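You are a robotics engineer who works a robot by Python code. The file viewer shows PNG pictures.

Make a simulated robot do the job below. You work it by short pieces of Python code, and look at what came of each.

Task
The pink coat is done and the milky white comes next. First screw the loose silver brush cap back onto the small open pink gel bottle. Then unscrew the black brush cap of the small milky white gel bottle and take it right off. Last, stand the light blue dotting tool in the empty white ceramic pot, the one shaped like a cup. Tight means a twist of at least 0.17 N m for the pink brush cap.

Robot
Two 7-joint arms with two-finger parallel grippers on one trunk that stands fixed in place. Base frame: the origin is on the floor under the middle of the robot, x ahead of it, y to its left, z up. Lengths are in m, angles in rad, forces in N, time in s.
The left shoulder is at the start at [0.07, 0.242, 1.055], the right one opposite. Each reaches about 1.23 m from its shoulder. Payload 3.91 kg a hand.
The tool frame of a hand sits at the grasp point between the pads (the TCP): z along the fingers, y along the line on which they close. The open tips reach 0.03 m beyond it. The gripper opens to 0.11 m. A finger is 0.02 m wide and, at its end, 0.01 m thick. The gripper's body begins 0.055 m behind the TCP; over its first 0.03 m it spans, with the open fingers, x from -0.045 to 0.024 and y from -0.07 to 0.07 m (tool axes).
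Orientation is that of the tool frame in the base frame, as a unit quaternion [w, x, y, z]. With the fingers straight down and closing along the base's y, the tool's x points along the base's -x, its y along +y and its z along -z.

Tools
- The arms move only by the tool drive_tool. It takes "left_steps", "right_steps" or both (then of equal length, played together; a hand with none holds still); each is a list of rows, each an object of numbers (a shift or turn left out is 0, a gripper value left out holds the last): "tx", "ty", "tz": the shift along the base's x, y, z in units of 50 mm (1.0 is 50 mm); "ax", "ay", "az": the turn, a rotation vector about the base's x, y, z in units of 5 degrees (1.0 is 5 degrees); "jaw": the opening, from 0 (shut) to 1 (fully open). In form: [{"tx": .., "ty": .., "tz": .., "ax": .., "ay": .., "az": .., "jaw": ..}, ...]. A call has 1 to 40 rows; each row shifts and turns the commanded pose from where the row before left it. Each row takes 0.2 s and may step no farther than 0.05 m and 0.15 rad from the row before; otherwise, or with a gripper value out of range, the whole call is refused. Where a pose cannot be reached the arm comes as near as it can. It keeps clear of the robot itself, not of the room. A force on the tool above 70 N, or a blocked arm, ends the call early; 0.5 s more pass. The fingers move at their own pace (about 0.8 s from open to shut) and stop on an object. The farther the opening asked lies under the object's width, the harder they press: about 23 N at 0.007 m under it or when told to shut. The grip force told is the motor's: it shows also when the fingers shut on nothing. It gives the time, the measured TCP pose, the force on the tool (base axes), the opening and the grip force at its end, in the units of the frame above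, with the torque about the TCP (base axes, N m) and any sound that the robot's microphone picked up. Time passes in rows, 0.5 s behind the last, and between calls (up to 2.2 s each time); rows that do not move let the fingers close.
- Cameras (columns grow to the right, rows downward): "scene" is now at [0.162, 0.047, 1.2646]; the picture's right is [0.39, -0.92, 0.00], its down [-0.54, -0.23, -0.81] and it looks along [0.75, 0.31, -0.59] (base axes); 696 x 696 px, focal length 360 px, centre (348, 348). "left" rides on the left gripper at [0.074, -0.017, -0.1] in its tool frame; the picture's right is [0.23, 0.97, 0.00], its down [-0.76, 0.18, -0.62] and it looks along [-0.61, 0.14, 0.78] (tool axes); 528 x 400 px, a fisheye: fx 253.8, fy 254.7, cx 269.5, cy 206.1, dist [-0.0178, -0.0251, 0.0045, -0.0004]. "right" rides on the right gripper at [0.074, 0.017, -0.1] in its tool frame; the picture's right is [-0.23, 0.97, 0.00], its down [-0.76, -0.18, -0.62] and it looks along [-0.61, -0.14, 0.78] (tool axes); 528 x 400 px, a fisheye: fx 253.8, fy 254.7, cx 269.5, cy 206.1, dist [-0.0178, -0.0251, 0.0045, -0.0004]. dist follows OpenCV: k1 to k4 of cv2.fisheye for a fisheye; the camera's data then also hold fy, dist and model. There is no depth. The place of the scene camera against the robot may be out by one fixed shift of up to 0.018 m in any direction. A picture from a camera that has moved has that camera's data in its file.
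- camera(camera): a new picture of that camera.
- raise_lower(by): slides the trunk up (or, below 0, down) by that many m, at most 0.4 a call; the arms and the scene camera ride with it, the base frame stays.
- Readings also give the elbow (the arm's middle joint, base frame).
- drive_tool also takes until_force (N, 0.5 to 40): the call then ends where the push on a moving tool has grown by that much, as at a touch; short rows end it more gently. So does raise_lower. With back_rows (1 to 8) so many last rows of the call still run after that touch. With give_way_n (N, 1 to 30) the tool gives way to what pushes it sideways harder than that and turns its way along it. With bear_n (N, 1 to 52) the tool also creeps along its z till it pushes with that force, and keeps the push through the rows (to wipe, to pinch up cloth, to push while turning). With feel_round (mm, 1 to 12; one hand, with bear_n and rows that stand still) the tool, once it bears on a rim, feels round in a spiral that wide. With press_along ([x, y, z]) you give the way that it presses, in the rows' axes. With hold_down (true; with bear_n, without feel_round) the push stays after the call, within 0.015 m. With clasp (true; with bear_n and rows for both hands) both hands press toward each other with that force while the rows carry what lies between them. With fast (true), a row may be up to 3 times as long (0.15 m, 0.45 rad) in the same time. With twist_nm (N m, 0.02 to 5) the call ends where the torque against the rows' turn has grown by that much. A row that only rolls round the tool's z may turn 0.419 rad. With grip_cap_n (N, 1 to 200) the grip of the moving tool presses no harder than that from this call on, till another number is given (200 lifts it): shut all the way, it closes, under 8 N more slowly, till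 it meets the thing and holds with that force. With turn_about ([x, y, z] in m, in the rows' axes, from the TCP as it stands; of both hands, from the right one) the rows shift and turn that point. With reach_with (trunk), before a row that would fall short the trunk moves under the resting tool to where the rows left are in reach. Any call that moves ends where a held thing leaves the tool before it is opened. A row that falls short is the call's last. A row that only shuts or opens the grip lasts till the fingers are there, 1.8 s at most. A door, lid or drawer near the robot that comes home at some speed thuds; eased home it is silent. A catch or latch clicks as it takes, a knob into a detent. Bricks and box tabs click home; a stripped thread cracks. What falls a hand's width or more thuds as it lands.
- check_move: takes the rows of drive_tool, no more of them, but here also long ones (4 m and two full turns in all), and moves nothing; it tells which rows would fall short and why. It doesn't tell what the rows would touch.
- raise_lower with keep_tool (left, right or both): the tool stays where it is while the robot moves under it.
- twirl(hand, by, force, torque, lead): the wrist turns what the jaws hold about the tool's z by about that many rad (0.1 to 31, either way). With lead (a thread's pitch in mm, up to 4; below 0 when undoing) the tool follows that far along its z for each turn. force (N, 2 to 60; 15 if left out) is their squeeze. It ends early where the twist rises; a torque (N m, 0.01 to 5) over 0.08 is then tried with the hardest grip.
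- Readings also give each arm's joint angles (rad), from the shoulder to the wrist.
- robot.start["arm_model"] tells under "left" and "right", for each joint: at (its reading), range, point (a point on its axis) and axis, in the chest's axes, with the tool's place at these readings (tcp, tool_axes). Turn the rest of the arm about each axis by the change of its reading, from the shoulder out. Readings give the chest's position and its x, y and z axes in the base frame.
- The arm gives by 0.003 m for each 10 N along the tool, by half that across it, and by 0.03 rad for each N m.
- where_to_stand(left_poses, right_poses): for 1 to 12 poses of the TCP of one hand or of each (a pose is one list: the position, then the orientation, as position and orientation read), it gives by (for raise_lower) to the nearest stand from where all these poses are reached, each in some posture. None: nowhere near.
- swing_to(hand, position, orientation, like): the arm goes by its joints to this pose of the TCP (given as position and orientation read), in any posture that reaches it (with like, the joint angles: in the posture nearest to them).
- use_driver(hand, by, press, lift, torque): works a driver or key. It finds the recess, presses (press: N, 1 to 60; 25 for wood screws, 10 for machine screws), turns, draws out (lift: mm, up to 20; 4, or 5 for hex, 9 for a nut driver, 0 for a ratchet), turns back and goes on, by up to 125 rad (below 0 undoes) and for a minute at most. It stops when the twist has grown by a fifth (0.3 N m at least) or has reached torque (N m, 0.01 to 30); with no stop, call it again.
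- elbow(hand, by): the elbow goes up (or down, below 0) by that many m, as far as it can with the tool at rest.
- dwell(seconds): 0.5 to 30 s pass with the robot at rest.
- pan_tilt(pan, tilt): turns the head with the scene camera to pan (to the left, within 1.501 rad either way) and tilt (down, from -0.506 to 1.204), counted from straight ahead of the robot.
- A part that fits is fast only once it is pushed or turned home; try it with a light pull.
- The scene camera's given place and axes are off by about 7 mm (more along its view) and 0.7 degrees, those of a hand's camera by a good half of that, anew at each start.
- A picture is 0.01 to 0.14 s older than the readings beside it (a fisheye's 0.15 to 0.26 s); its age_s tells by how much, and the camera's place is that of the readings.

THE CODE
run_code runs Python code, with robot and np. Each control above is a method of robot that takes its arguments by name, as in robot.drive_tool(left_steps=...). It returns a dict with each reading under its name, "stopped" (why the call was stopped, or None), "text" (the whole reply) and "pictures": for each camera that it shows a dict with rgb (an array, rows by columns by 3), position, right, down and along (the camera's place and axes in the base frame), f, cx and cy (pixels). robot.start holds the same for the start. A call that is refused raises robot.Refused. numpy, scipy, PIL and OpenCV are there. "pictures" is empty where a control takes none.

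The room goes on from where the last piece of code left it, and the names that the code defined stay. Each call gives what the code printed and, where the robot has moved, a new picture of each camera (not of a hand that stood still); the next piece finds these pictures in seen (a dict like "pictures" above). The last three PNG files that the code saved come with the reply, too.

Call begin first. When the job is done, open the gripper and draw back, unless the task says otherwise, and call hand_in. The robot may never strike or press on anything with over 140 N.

Request:
begin()

```text
The code runs in /workdir/runs/start0.
time: 0.0
left_position: [0.6725, 0.5796, 1.0644]
left_orientation: [-0.001, 0.0, 1.0, 0.0]
left_force: [-0.7, 0.2, 0.3]
left_torque: [0.01, -0.01, 0.0]
left_opening: 0.1102
left_grasp_force: 0.1
left_joint angles: [1.391, 1.293, -0.949, 1.789, 1.614, -2.014, 0.489]
left_elbow: [0.2487, 0.7551, 1.0422]
right_position: [0.6404, 0.0296, 1.1171]
right_orientation: [-0.001, 0.0, 1.0, -0.001]
right_force: [0.3, 0.5, 0.8]
right_torque: [-0.04, 0.0, 0.01]
right_opening: 0.1098
right_grasp_force: 0.1
right_joint angles: [1.613, 0.4, -1.107, 1.887, -1.379, 2.009, -1.604]
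right_elbow: [0.5788, -0.4239, 1.0931]
trunk travel left (down, up): [-0.5, 0.44]
chest position: [0.0092, 0.0044, 1.0533]
chest axes: [[1.0, 0.0004, -0.0089], [-0.0004, 1.0, -0.0037], [0.0089, 0.0037, 1.0]]
head pan, tilt: [0.398, 0.618]
at 0 s; pictures: scene, right, left
```

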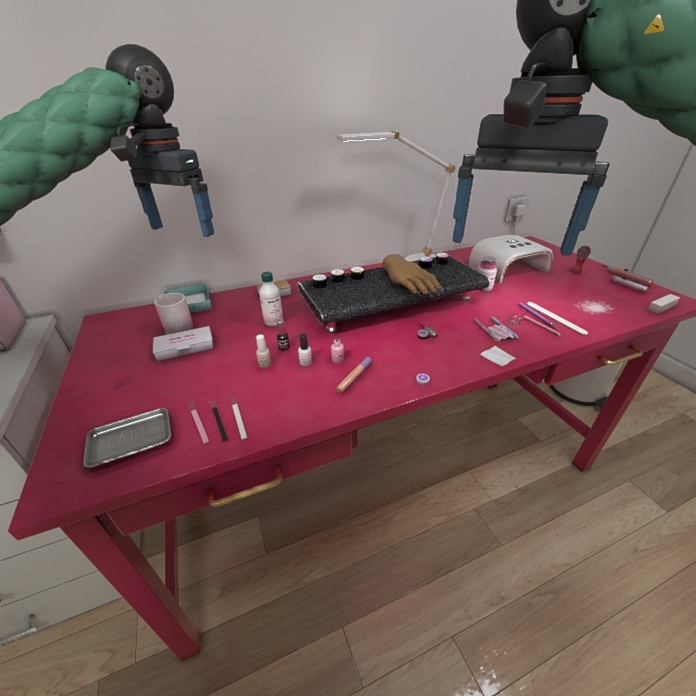

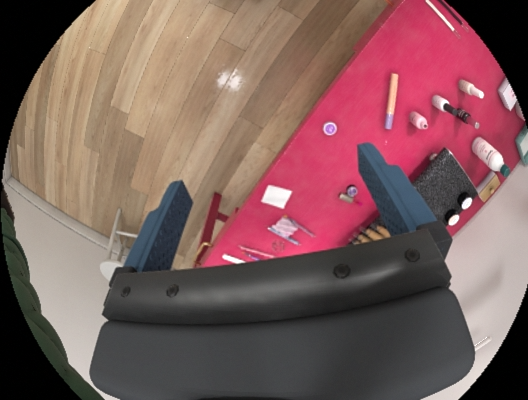

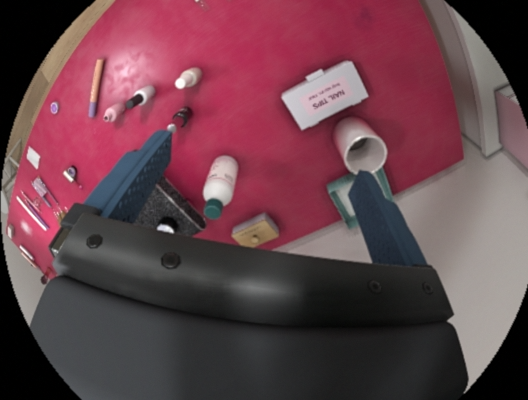

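```python
from PIL import Image
import cv2, json
print(robot.start.keys())
for k,v in robot.start['pictures'].items():
    print(k,{a:(b if a!='rgb' else b.shape) for a,b in v.items()})
print(robot.start['arm_model'])
def crop(p,box,s,name):
    im=Image.fromarray(p['rgb'] if isinstance(p,dict) else p).crop(box)
    im=im.resize((int(im.width*s),int(im.height*s)),Image.BICUBIC); im.save(name)
P=robot.start['pictures']
crop(P['scene'],(130,240,400,450),4,'a.png')
crop(P['scene'],(390,230,690,420),4,'b.png')
print([m for m in dir(robot) if not m.startswith('_')])
```

```text
dict_keys(['stopped', 'text', 'time', 'left_position', 'left_orientation', 'left_force', 'left_torque', 'left_opening', 'left_grasp_force', 'left_joint angles', 'left_elbow', 'right_position', 'right_orientation', 'right_force', 'right_torque', 'right_opening', 'right_grasp_force', 'right_joint angles', 'right_elbow', 'trunk travel left (down, up)', 'chest position', 'chest axes', 'head pan, tilt', 'pictures', 'arm_model'])
scene {'position': array([0.162 , 0.047 , 1.2646]), 'right': array([ 0.3872, -0.922 ,  0.    ]), 'down': array([-0.5418, -0.2275, -0.8092]), 'along': array([ 0.746 ,  0.3133, -0.5876]), 'f': 359.7, 'cx': 348.0, 'cy': 348.0, 'age_s': 0.025, 'rgb': (696, 696, 3)}
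right {'position': array([0.5689, 0.0463, 1.2176]), 'right': array([ 0.2263,  0.9741, -0.0018]), 'down': array([ 0.7627, -0.176 ,  0.6223]), 'along': array([ 0.6058, -0.1423, -0.7828]), 'f': 253.8, 'cx': 269.5, 'cy': 206.1, 'fy': 254.7, 'dist': array([-0.0178, -0.0251,  0.0045, -0.0004]), 'model': 'fisheye', 'age_s': 0.222, 'rgb': (400, 528, 3)}
left {'position': array([0.5979, 0.5635, 1.1631]), 'right': array([-2.274e-01,  9.738e-01,  3.000e-04]), 'down': array([0.7619, 0.1777, 0.6229]), 'along': array([ 0.6065,  0.1419, -0.7823]), 'f': 253.8, 'cx': 269.5, 'cy': 206.1, 'fy': 254.7, 'dist': array([-0.0178, -0.0251,  0.0045, -0.0004]), 'model': 'fisheye', 'age_s': 0.231, 'rgb': (400, 528, 3)}
{'left': {'at': [1.3919, 1.29381, -0.95016, 1.78861, 1.61478, -2.01359, 0.48852], 'range': [[-1.15192, 2.96706], [-0.40143, 2.56563], [-2.56563, 2.56563], [0.03491, 2.51327], [-2.86234, 2.86234], [-2.00713, 2.00713], [-3.00197, 3.00197]], 'point': [[0.0606, 0.152, 0.0019], [0.0606, 0.2386, 0.0022], [0.1043, 0.3947, -0.0048], [0.2386, 0.7506, -0.0046], [0.3817, 0.7155, 0.0675], [0.6501, 0.5706, 0.2164], [0.651, 0.571, 0.1614]], 'axis': [[0.0, -1.0, -0.0037], [0.1693, -0.0036, 0.9856], [-0.2695, -0.9621, 0.0427], [0.4137, -0.1557, -0.897], [-0.7908, 0.4267, -0.4388], [-0.4688, -0.8832, -0.0139], [-0.0167, -0.0069, 0.9998]], 'slides': [False, False, False, False, False, False, False], 'tcp': [0.6533, 0.5719, 0.0265], 'tool_axes': [[-0.9999, -0.0004, -0.0167], [-0.0005, 1.0, 0.0069], [0.0167, 0.0069, -0.9998]]}, 'right': {'at': [1.61303, 0.39933, -1.10671, 1.88688, -1.37864, 2.00922, -1.60343], 'range': [[-1.15192, 2.96706], [-0.40143, 2.56563], [-2.56563, 2.56563], [0.03491, 2.51327], [-2.86234, 2.86234], [-2.00713, 2.00713], [-3.00197, 3.00197]], 'point': [[0.0606, -0.1598, 0.0007], [0.0606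, -0.2464, 0.0004], [0.2099, -0.3095, 0.0078], [0.5703, -0.4262, 0.0425], [0.61, -0.2863, 0.1182], [0.6175, 0.02, 0.2643], [0.6185, 0.0204, 0.2093]], 'axis': [[0.0, -1.0, -0.0037], [0.0511, 0.0037, -0.9987], [0.9202, -0.3889, 0.0457], [-0.2195, -0.4156, 0.8827], [0.0222, 0.9023, 0.4304], [-0.9993, 0.0325, -0.0167], [0.0169, 0.0061, -0.9998]], 'slides': [False, False, False, False, False, False, False], 'tcp': [0.6208, 0.0212, 0.0744], 'tool_axes': [[-0.9999, -0.0001, -0.0169], [-0.0002, 1.0, 0.0061], [0.0169, 0.0061, -0.9998]]}}
['Refused', 'start']
at 0 s; pictures: a.png, b.png
```

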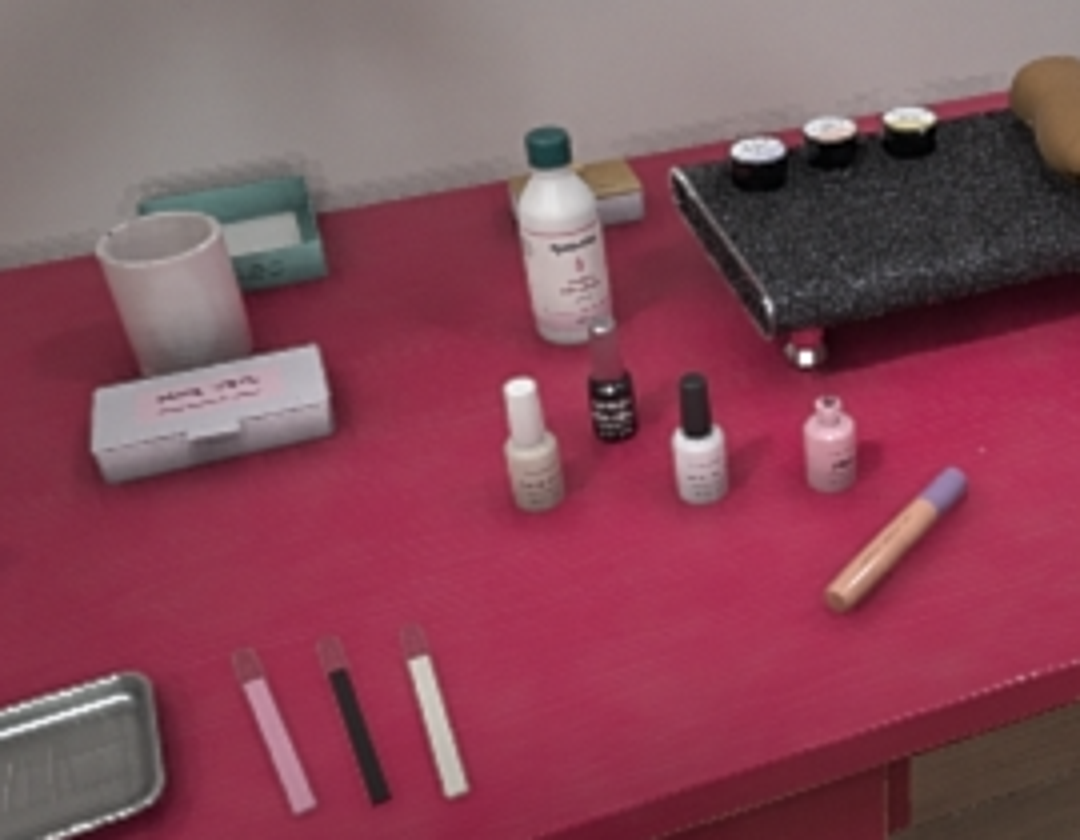

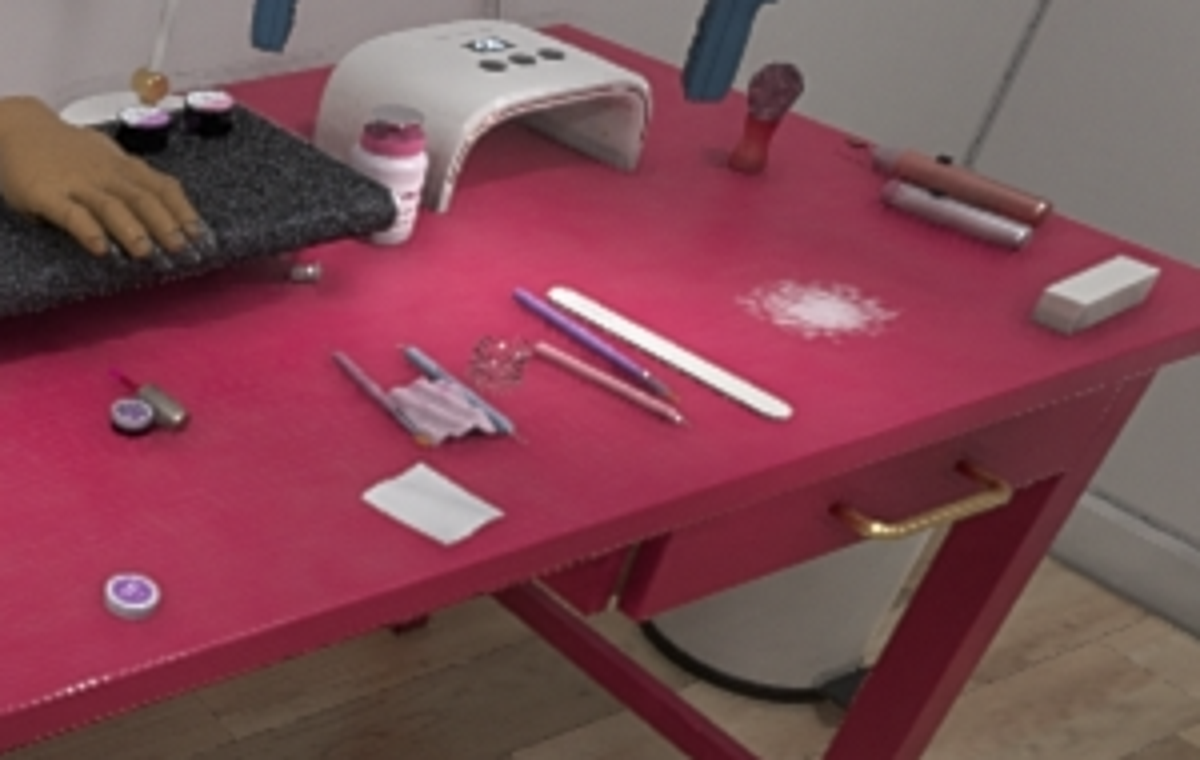

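```python
from scipy.spatial.transform import Rotation as Rot
np.set_printoptions(precision=4,suppress=True,linewidth=150)
def axes(p): return np.array([p['right'],p['down'],p['along']],float)
def ray(p,u,v):
    if p.get('model')=='fisheye':
        x=(u-p['cx'])/p['f']; y=(v-p['cy'])/p['fy']
        td=np.hypot(x,y); k=p['dist']; t=td
        for _ in range(20):
            t-= (t*(1+k[0]*t**2+k[1]*t**4+k[2]*t**6+k[3]*t**8)-td)/(1+3*k[0]*t**2+5*k[1]*t**4+7*k[2]*t**6+9*k[3]*t**8)
        d=np.array([x/td*np.sin(t),y/td*np.sin(t),np.cos(t)]) if td>1e-9 else np.array([0,0,1.])
    else:
        d=np.array([(u-p['cx'])/p['f'],(v-p['cy'])/p['f'],1.])
    d=axes(p).T@d
    return np.array(p['position'],float),d/np.linalg.norm(d)
def proj(p,X):
    X=np.asarray(X,float); c=(X-np.array(p['position']))@axes(p).T
    if p.get('model')=='fisheye':
        r=np.hypot(c[...,0],c[...,1]); t=np.arctan2(r,c[...,2]); k=p['dist']
        td=t*(1+k[0]*t**2+k[1]*t**4+k[2]*t**6+k[3]*t**8)
        r=np.maximum(r,1e-12)
        return np.stack([p['cx']+p['f']*td*c[...,0]/r,p['cy']+p['fy']*td*c[...,1]/r],-1)
    return np.stack([p['cx']+p['f']*c[...,0]/c[...,2],p['cy']+p['f']*c[...,1]/c[...,2]],-1)
def onz(p,u,v,z):
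    o,d=ray(p,u,v); return o+d*(z-o[2])/d[2]
def tri(*obs):
    A=np.zeros((3,3));b=np.zeros(3);R=[ray(*o) for o in obs]
    for o,d in R:
        M=np.eye(3)-np.outer(d,d);A+=M;b+=M@o
    X=np.linalg.solve(A,b)
    return X,[round(float(np.linalg.norm(np.cross(X-o,d))),4) for o,d in R]
S,L,R=P['scene'],P['left'],P['right']
print('purple pot',tri((S,423,378),(R,330,128),(L,55,107)))
print('pink top',tri((S,337,341),(R,425,126),(L,107,118)))
print('black top',tri((S,303,335),(R,461,114),(L,128,105)))
print('green top',tri((S,267,273),(L,212,211)))
print('cup top',tri((S,170,299),(L,366,154)))
print('paper',tri((S,498,356),(R,276,196)))
print('cap',tri((S,430,331),(R,346,198)))
print('blue',tri((S,503,326),(R,296,224)))
for n,uv in dict(fl=(10,530),bl=(84,316),fr=(696,300),br=(527,236),f2=(400,407)).items(): print(n,onz(S,*uv,0.75))
```

```text
purple pot (array([0.7601, 0.1241, 0.758 ]), [0.0043, 0.004, 0.0065])
pink top (array([0.7597, 0.3177, 0.8033]), [0.0072, 0.0081, 0.0047])
black top (array([0.7214, 0.3822, 0.834 ]), [0.0054, 0.0081, 0.0046])
green top (array([0.8257, 0.5364, 0.9037]), [0.0007, 0.0007])
cup top (array([0.7116, 0.7378, 0.8501]), [0.0059, 0.0059])
paper (array([ 0.8891, -0.0147,  0.7728]), [0.0002, 0.0002])
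cap (array([0.93  , 0.1438, 0.7729]), [0.005, 0.005])
blue (array([0.9259, 0.0046, 0.8306]), [0.0142, 0.0142])
fl [0.2178 0.5965 0.75  ]
bl [0.671  1.0553 0.75  ]
fr [ 1.4419 -0.5413  0.75  ]
br [ 1.8598 -0.0675  0.75  ]
f2 [0.6714 0.1489 0.75  ]
at 0 s; pictures: none, as the robot has not moved
```

```python
print('lamp head',tri((S,342,138),(R,476,349)))
print('lamp base',onz(S,420,258,0.77))
crop(R,(264,0,528,400),3,'a.png')
state=dict(robot.start)
def upd(r):
    global state
    for k,v in r.items():
        if k not in('pictures',): state[k]=v
    return r
def q2R(q): return Rot.from_quat([q[1],q[2],q[3],q[0]]).as_matrix()
def R2q(M):
    q=Rot.from_matrix(M).as_quat(); return [float(q[3]),float(q[0]),float(q[1]),float(q[2])]
def pose(h): return np.array(state[h+'_position'],float),q2R(state[h+'_orientation'])
def mkR(z,x):
    z=np.array(z,float);z/=np.linalg.norm(z);x=np.array(x,float);x=x-z*(x@z);x/=np.linalg.norm(x)
    return np.stack([x,np.cross(z,x),z],1)
def Rdir(az,el):
    # fingers point to azimuth az (deg), el deg below the horizontal; camera (+x) on the upper/far... for el=90 camera lies toward az
    a=np.radians(az);e=np.radians(el);h=np.array([np.cos(a),np.sin(a),0]);u=np.array([0,0,1.])
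    return mkR(h*np.cos(e)-u*np.sin(e),h*np.sin(e)+u*np.cos(e))
def row(d=(0,0,0),w=(0,0,0),jaw=None):
    r=dict(tx=float(d[0]/.05),ty=float(d[1]/.05),tz=float(d[2]/.05),ax=float(np.degrees(w[0])/5),ay=float(np.degrees(w[1])/5),az=float(np.degrees(w[2])/5))
    if jaw is not None: r['jaw']=float(jaw)
    return r
def rows_to(h,p=None,M=None,jaw=None,step=0.03,astep=0.1,n=None):
    p0,M0=pose(h)
    d=np.zeros(3) if p is None else np.array(p,float)-p0
    w=np.zeros(3) if M is None else Rot.from_matrix(M@M0.T).as_rotvec()
    if n is None: n=max(1,int(np.ceil(max(np.linalg.norm(d)/step,np.linalg.norm(w)/astep))))
    return [row(d/n,w/n,jaw) for _ in range(n)]
def show(r=None,hs=('left','right')):
    print('t',state['time'],'stopped:',state.get('stopped'))
    for h in hs:
        p,M=pose(h)
        print(' ',h,p,'z',M[:,2],'x',M[:,0],'F',state[h+'_force'],'T',state[h+'_torque'],'open',state[h+'_opening'],'g',state[h+'_grasp_force'],'\n     q',state[h+'_joint angles'],'elb',state[h+'_elbow'])
def move(h,p=None,M=None,jaw=None,step=0.03,astep=0.1,quiet=False,**kw):
    rs=rows_to(h,p,M,jaw,step,astep)
    for i in range(0,len(rs),40):
        r=upd(robot.drive_tool(**{h+'_steps':rs[i:i+40]},**kw))
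        if r['stopped']: break
    if not quiet: show(r,(h,))
    return r
def chk(h,p,M=None):
    return robot.check_move(**{h+'_steps':rows_to(h,p,M,n=20)})['text']
def cam(c):
    r=robot.camera(camera=c); upd(r); p=r['pictures'][c]
    if c in('left','right'): p['tcp'],p['M']=pose(c)
    return p
print(chk('right',[0.85,0.05,0.95]))
print(chk('left',[0.66,0.42,0.97]))
```

```text
lamp head (array([1.5003, 0.6319, 1.1131]), [0.0055, 0.0055])
lamp base [1.3937 0.2854 0.77  ]
every row is in reach
every row is in reach
at 0 s; pictures: scene, a.png
```

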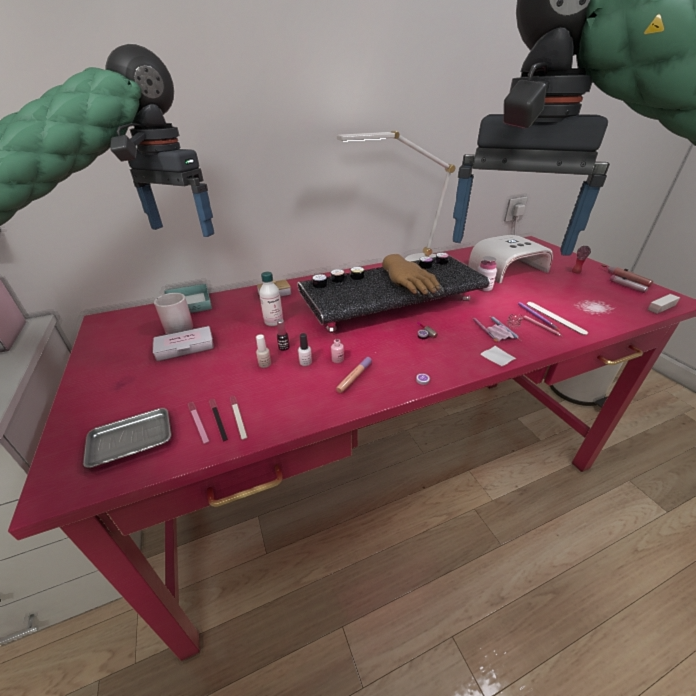

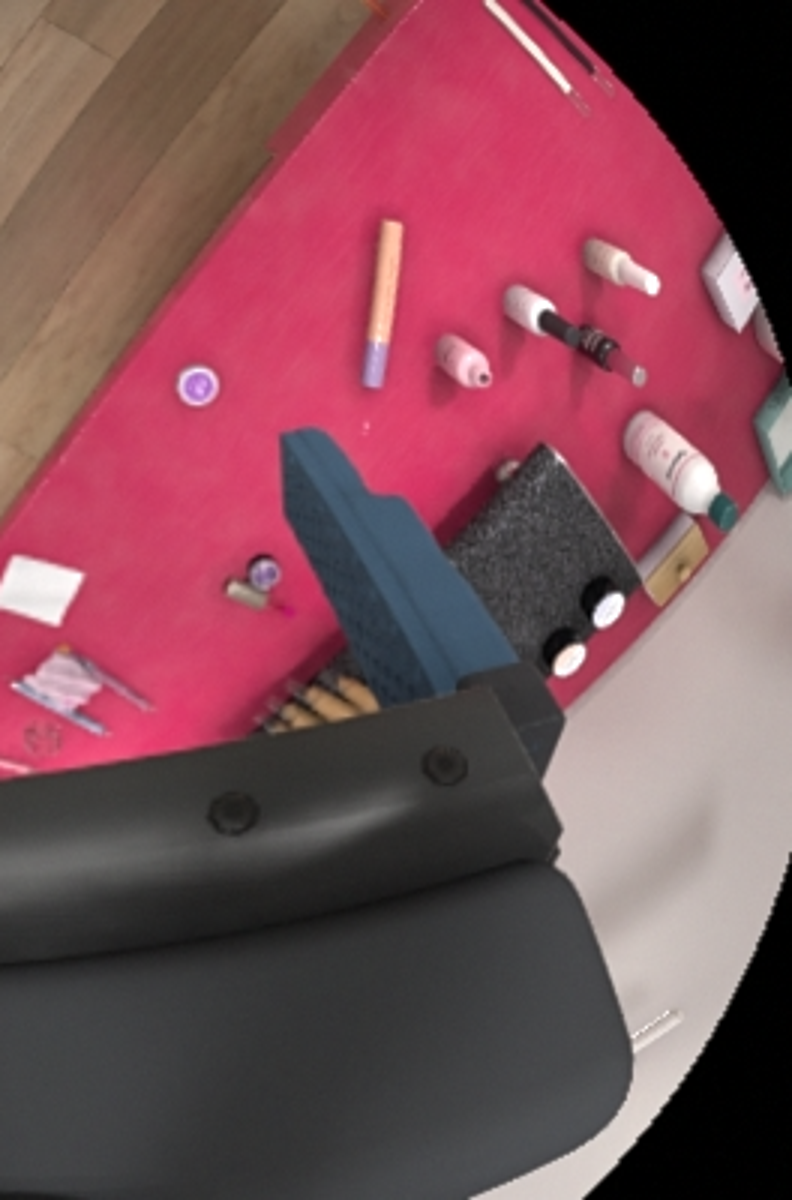

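```python
r=move('right',[0.92,0.10,0.93])
r=move('left',[0.70,0.40,0.98])
PR1=cam('right');PL1=cam('left')
crop(PR1,(0,0,528,400),2.5,'a.png');crop(PL1,(0,0,528,400),2.5,'b.png')
```

```text
t 3.6 stopped: None
  right [0.92   0.0994 0.9298] z [-0.002 -0.002 -1.   ] x [-1.     0.     0.002] F [-0.4, 0.6, -0.9] T [0.0, 0.01, -0.03] open 0.1098 g 0.1 
     q [1.627, 0.18, -1.513, 1.175, -1.552, 1.649, -2.145] elb [0.6083, -0.3027, 1.0882]
t 6.1 stopped: None
  left [0.7002 0.3993 0.9792] z [-0.002 -0.002 -1.   ] x [-1.     0.     0.002] F [0.3, 0.4, 0.8] T [0.02, 0.0, 0.01] open 0.1102 g 0.1 
     q [1.365, 1.114, -1.073, 1.944, 1.592, -1.892, 0.812] elb [0.3369, 0.7143, 1.0186]
at 6 s; pictures: scene, right, left, a.png, b.png
```

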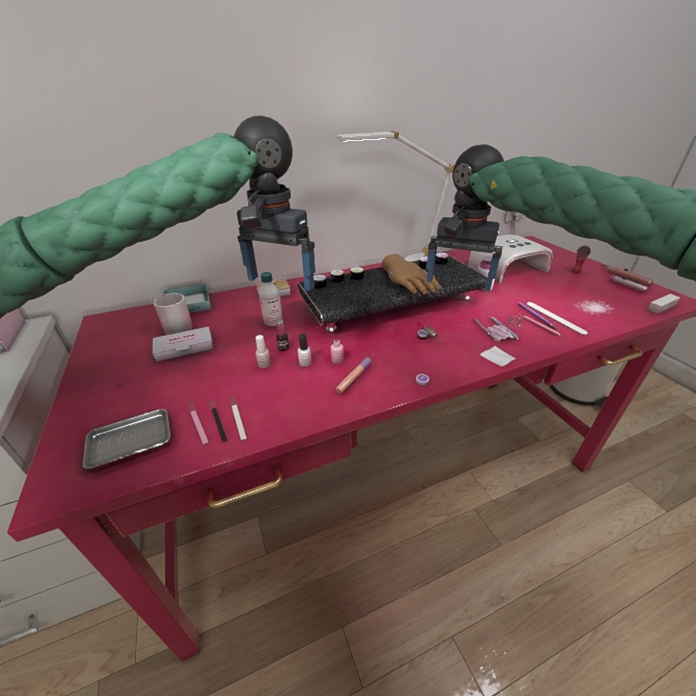

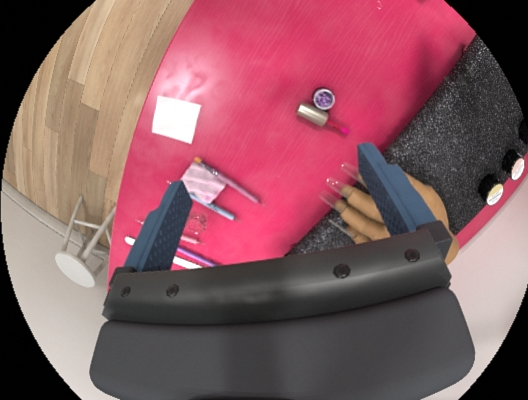

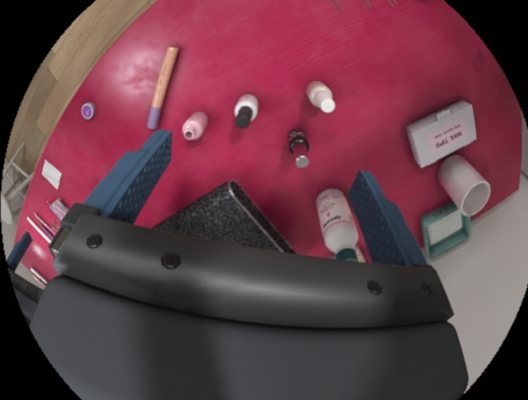

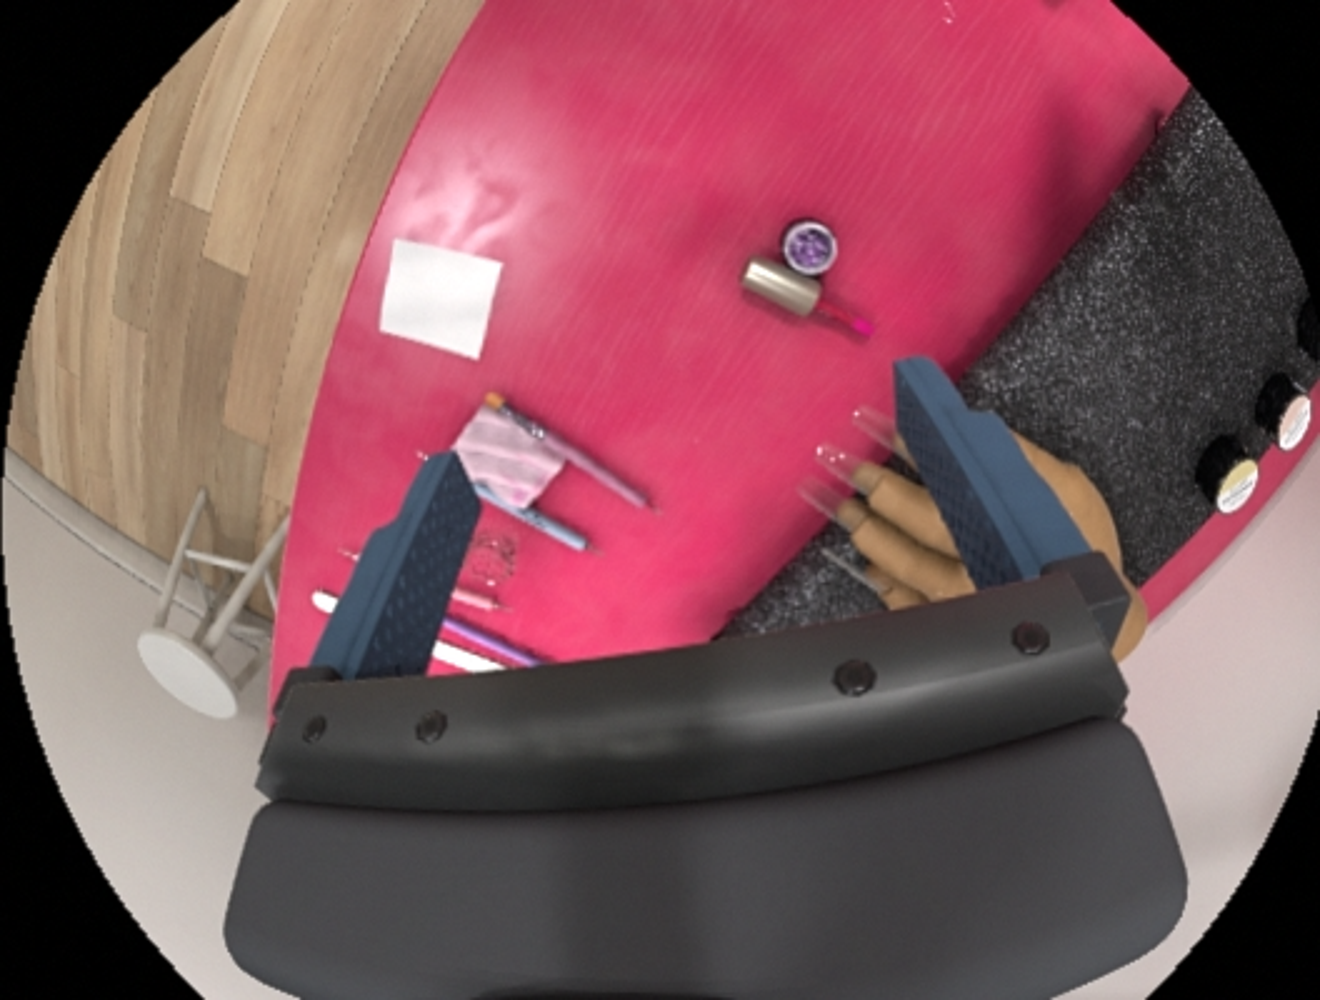

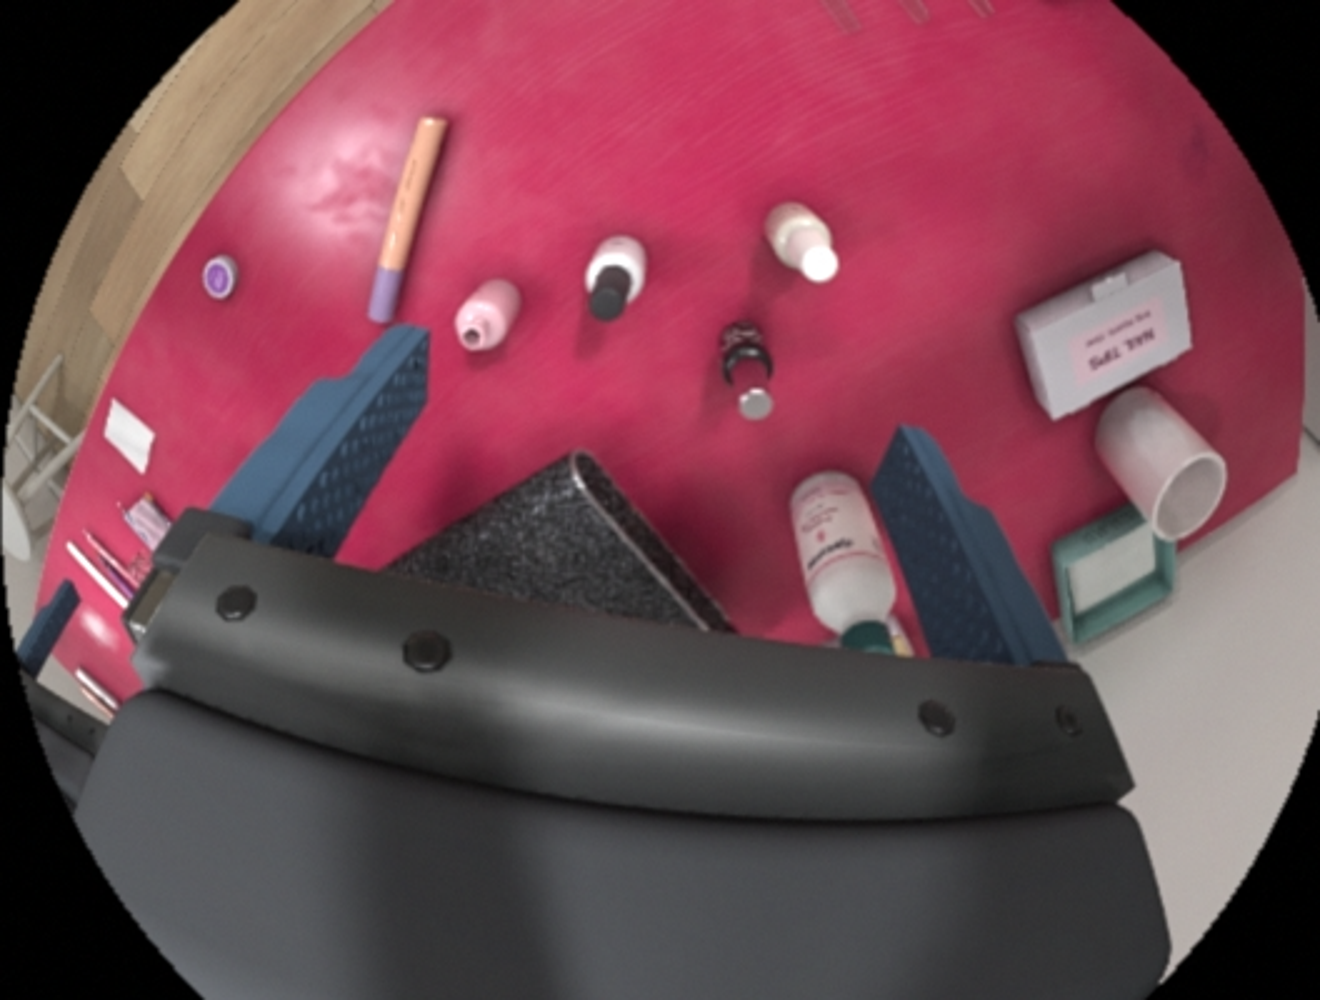

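```python
print('jar',tri((PR1,324,98.5),(R,351.8,190.5)))
print('paper',tri((PR1,199.5,105),(R,291.8,190)))
def Rdown(az): return Rdir(az,90)   # tool x (camera side) toward azimuth az
print(Rdown(180), pose('right')[1])
VR=[PR1]
for p,az in [([0.93,0.10,0.92],225),([0.96,0.08,0.92],270),([0.95,0.12,0.92],135)]:
    print(chk('right',p,Rdown(az)))
```

```text
jar (array([0.9291, 0.1593, 0.7495]), [0.0007, 0.0007])
paper (array([0.9037, 0.019 , 0.742 ]), [0.0014, 0.0014])
[[-1.  0. -0.]
 [ 0.  1.  0.]
 [ 0.  0. -1.]] [[-1.    -0.    -0.002]
 [ 0.     1.    -0.002]
 [ 0.002 -0.002 -1.   ]]
every row is in reach
right hand would fall short: row 11, 12, 13, 14, 15, 16, 17, 18, 19, 20 (row 11: joint 7 at its end (1 is at the shoulder); short by 0.002 m and 0.07 rad; another posture of the arm reaches the last pose; with reach_with the robot looks for a place from which the rows are in reach)
every row is in reach
at 6 s; pictures: scene
```

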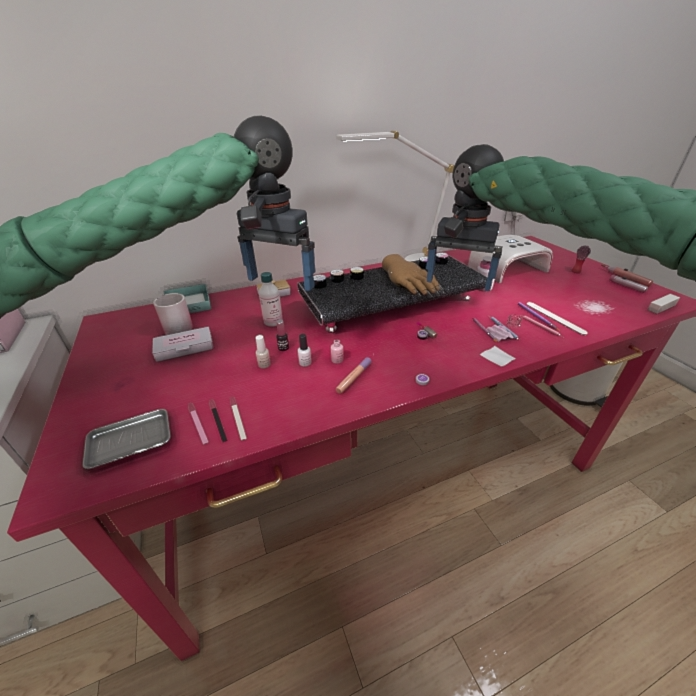

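```python
for p,az in [([0.93,0.11,0.90],215),([0.93,0.12,0.90],135),([0.93,0.10,0.90],80),([0.93,0.10,0.90],10)]:
    t=chk('right',p,Rdown(az))
    if t!='every row is in reach': print(t); continue
    move('right',p,Rdown(az),astep=0.13); VR.append(cam('right'))
def sheet(ps,name,s=1.5,cols=2,box=(0,0,528,400)):
    ims=[Image.fromarray(p['rgb']).crop(box) for p in ps]; ims=[i.resize((int(i.width*s),int(i.height*s)),Image.BICUBIC) for i in ims]
    w,h=ims[0].size; o=Image.new('RGB',(w*cols,h*((len(ims)+cols-1)//cols)))
    for k,i in enumerate(ims): o.paste(i,((k%cols)*w,(k//cols)*h))
    o.save(name)
sheet(VR[1:],'a.png')
```

```text
t 7.7 stopped: None
  right [0.9294 0.1088 0.8988] z [ 0.  0. -1.] x [-0.82   -0.5723 -0.    ] F [0.4, -0.5, -0.3] T [0.0, 0.02, 0.01] open 0.1098 g 0.0 
     q [1.599, 0.152, -1.527, 1.133, -1.573, 1.618, -2.77] elb [0.6117, -0.2864, 1.0758]
t 10.3 stopped: None
  right [0.9297 0.1208 0.902 ] z [ 0.0045  0.0003 -1.    ] x [-0.7081  0.7061 -0.0029] F [0.4, -0.8, 0.0] T [0.0, 0.0, -0.01] open 0.1098 g 0.1 
     q [1.6, 0.131, -1.527, 1.114, -1.576, 1.616, -1.375] elb [0.6109, -0.2785, 1.0705]
t 12.8 stopped: None
  right [0.929  0.1    0.8998] z [-0.0031 -0.0026 -1.    ] x [ 0.1733  0.9849 -0.0031] F [0.0, 0.0, 0.6] T [0.0, 0.01, 0.01] open 0.1098 g 0.0 
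     q [1.597, 0.166, -1.525, 1.141, -1.571, 1.623, -0.422] elb [0.6091, -0.296, 1.0713]
t 15.2 stopped: None
  right [0.9305 0.1004 0.9001] z [ 0.004   0.0003 -1.    ] x [0.9848 0.1734 0.004 ] F [0.3, 0.9, 0.3] T [-0.04, -0.02, -0.01] open 0.1098 g 0.1 
     q [1.597, 0.168, -1.525, 1.145, -1.578, 1.616, 0.803] elb [0.6096, -0.2934, 1.0711]
at 15 s; pictures: scene, right, a.png
```

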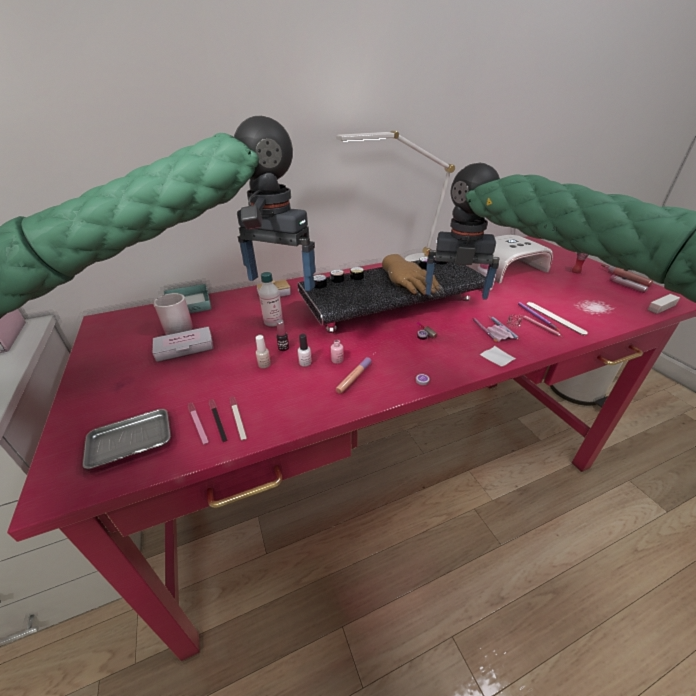

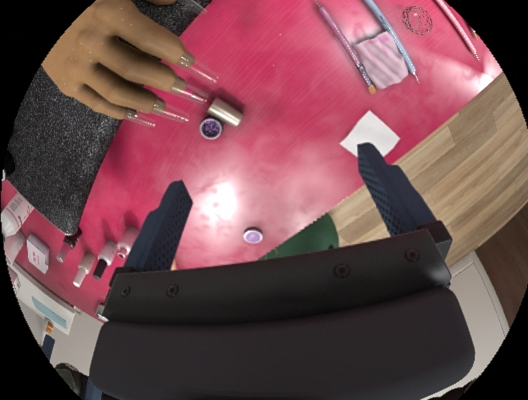

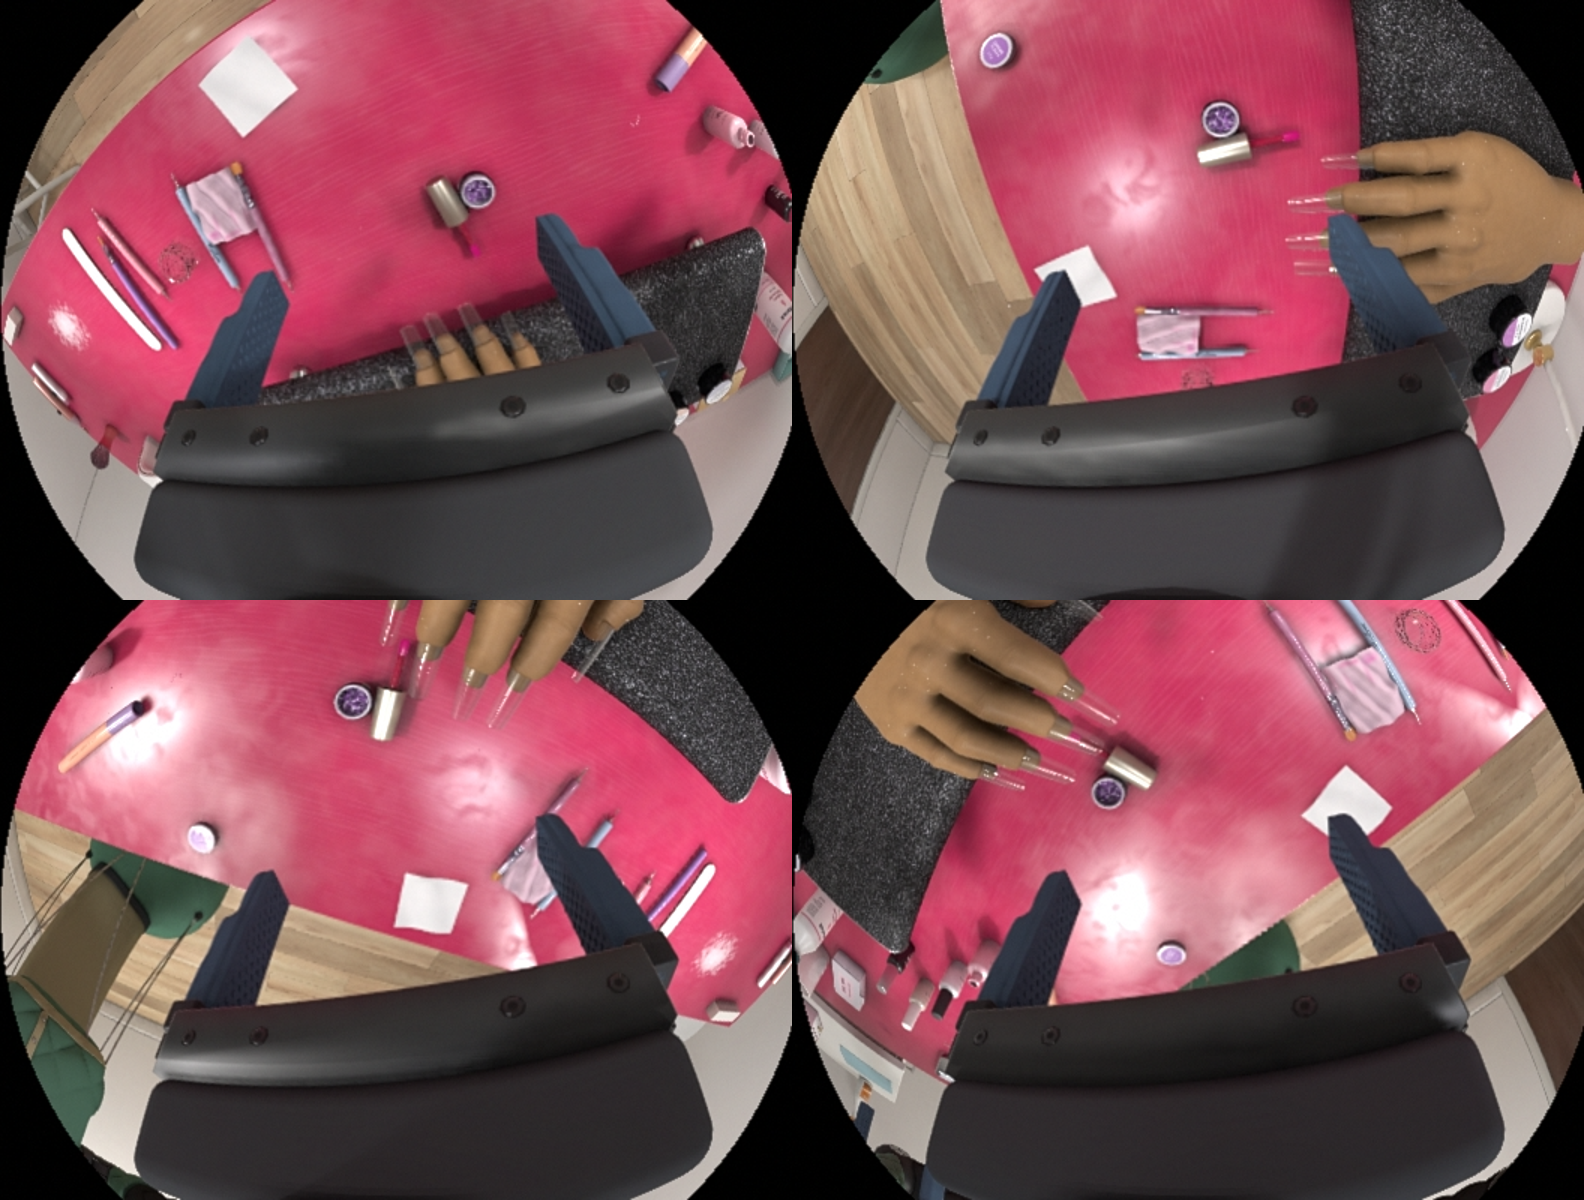

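```python
from PIL import ImageDraw
def rect(p,c,half,res,ex=(0,-1,0),ey=(-1,0,0)):
    # plane picture centred on c; columns along ex, rows along ey
    n=int(round(2*half/res)); g=(np.arange(n)-(n-1)/2)*res
    X=np.array(c)[None,None]+g[None,:,None]*np.array(ex)[None,None]+g[:,None,None]*np.array(ey)[None,None]
    uv=proj(p,X).astype(np.float32)
    return cv2.remap(p['rgb'],uv[...,0],uv[...,1],cv2.INTER_CUBIC)
def rsheet(ps,c,half,res,name,cols=3,grid=0.01,ex=(0,-1,0),ey=(-1,0,0),marks=()):
    ims=[]
    for p in ps:
        im=Image.fromarray(rect(p,c,half,res,ex,ey)); d=ImageDraw.Draw(im,'RGBA'); n=im.width
        k=int(half/grid)
        for i in range(-k,k+1):
            t=(n-1)/2+i*grid/res; col=(0,255,255,130) if i==0 else (255,255,255,50)
            d.line([(t,0),(t,n)],fill=col); d.line([(0,t),(n,t)],fill=col)
        for m in marks:
            e=np.array(m)-np.array(c); u=(n-1)/2+e@np.array(ex)/res; v=(n-1)/2+e@np.array(ey)/res
            d.ellipse([u-2,v-2,u+2,v+2],fill=(0,255,0,255))
        ims.append(im)
    w=ims[0].width; o=Image.new('RGB',(w*min(cols,len(ims)),w*((len(ims)+cols-1)//cols)))
    for k,i in enumerate(ims): o.paste(i,((k%cols)*w,(k//cols)*w))
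    o.save(name)
rsheet(VR,[0.94,0.16,0.752],0.05,0.0002,'a.png')
rsheet(VR,[0.90,-0.01,0.742],0.07,0.0003,'b.png')
for p in VR: print((np.array(p['position'])-p['tcp'])@p['M'],(axes(p)@p['M']).ravel())
```

```text
[ 0.0724  0.0172 -0.1007] [-0.2291  0.9734 -0.0002 -0.7608 -0.1791 -0.6239 -0.6073 -0.1427  0.7816]
[ 0.0727  0.0169 -0.1017] [-0.2299  0.9732 -0.0009 -0.762  -0.1806 -0.6219 -0.6053 -0.1423  0.7831]
[ 0.0725  0.0188 -0.1007] [-0.2278  0.9736  0.0005 -0.7615 -0.1779 -0.6233 -0.6068 -0.1423  0.782 ]
[ 0.0741  0.0207 -0.1   ] [-0.2262  0.974   0.0036 -0.7617 -0.1746 -0.624  -0.6072 -0.144   0.7814]
[ 0.0759  0.018  -0.0996] [-0.2252  0.9743 -0.0009 -0.7626 -0.1768 -0.6222 -0.6063 -0.1395  0.7828]
at 15 s; pictures: a.png, b.png
```

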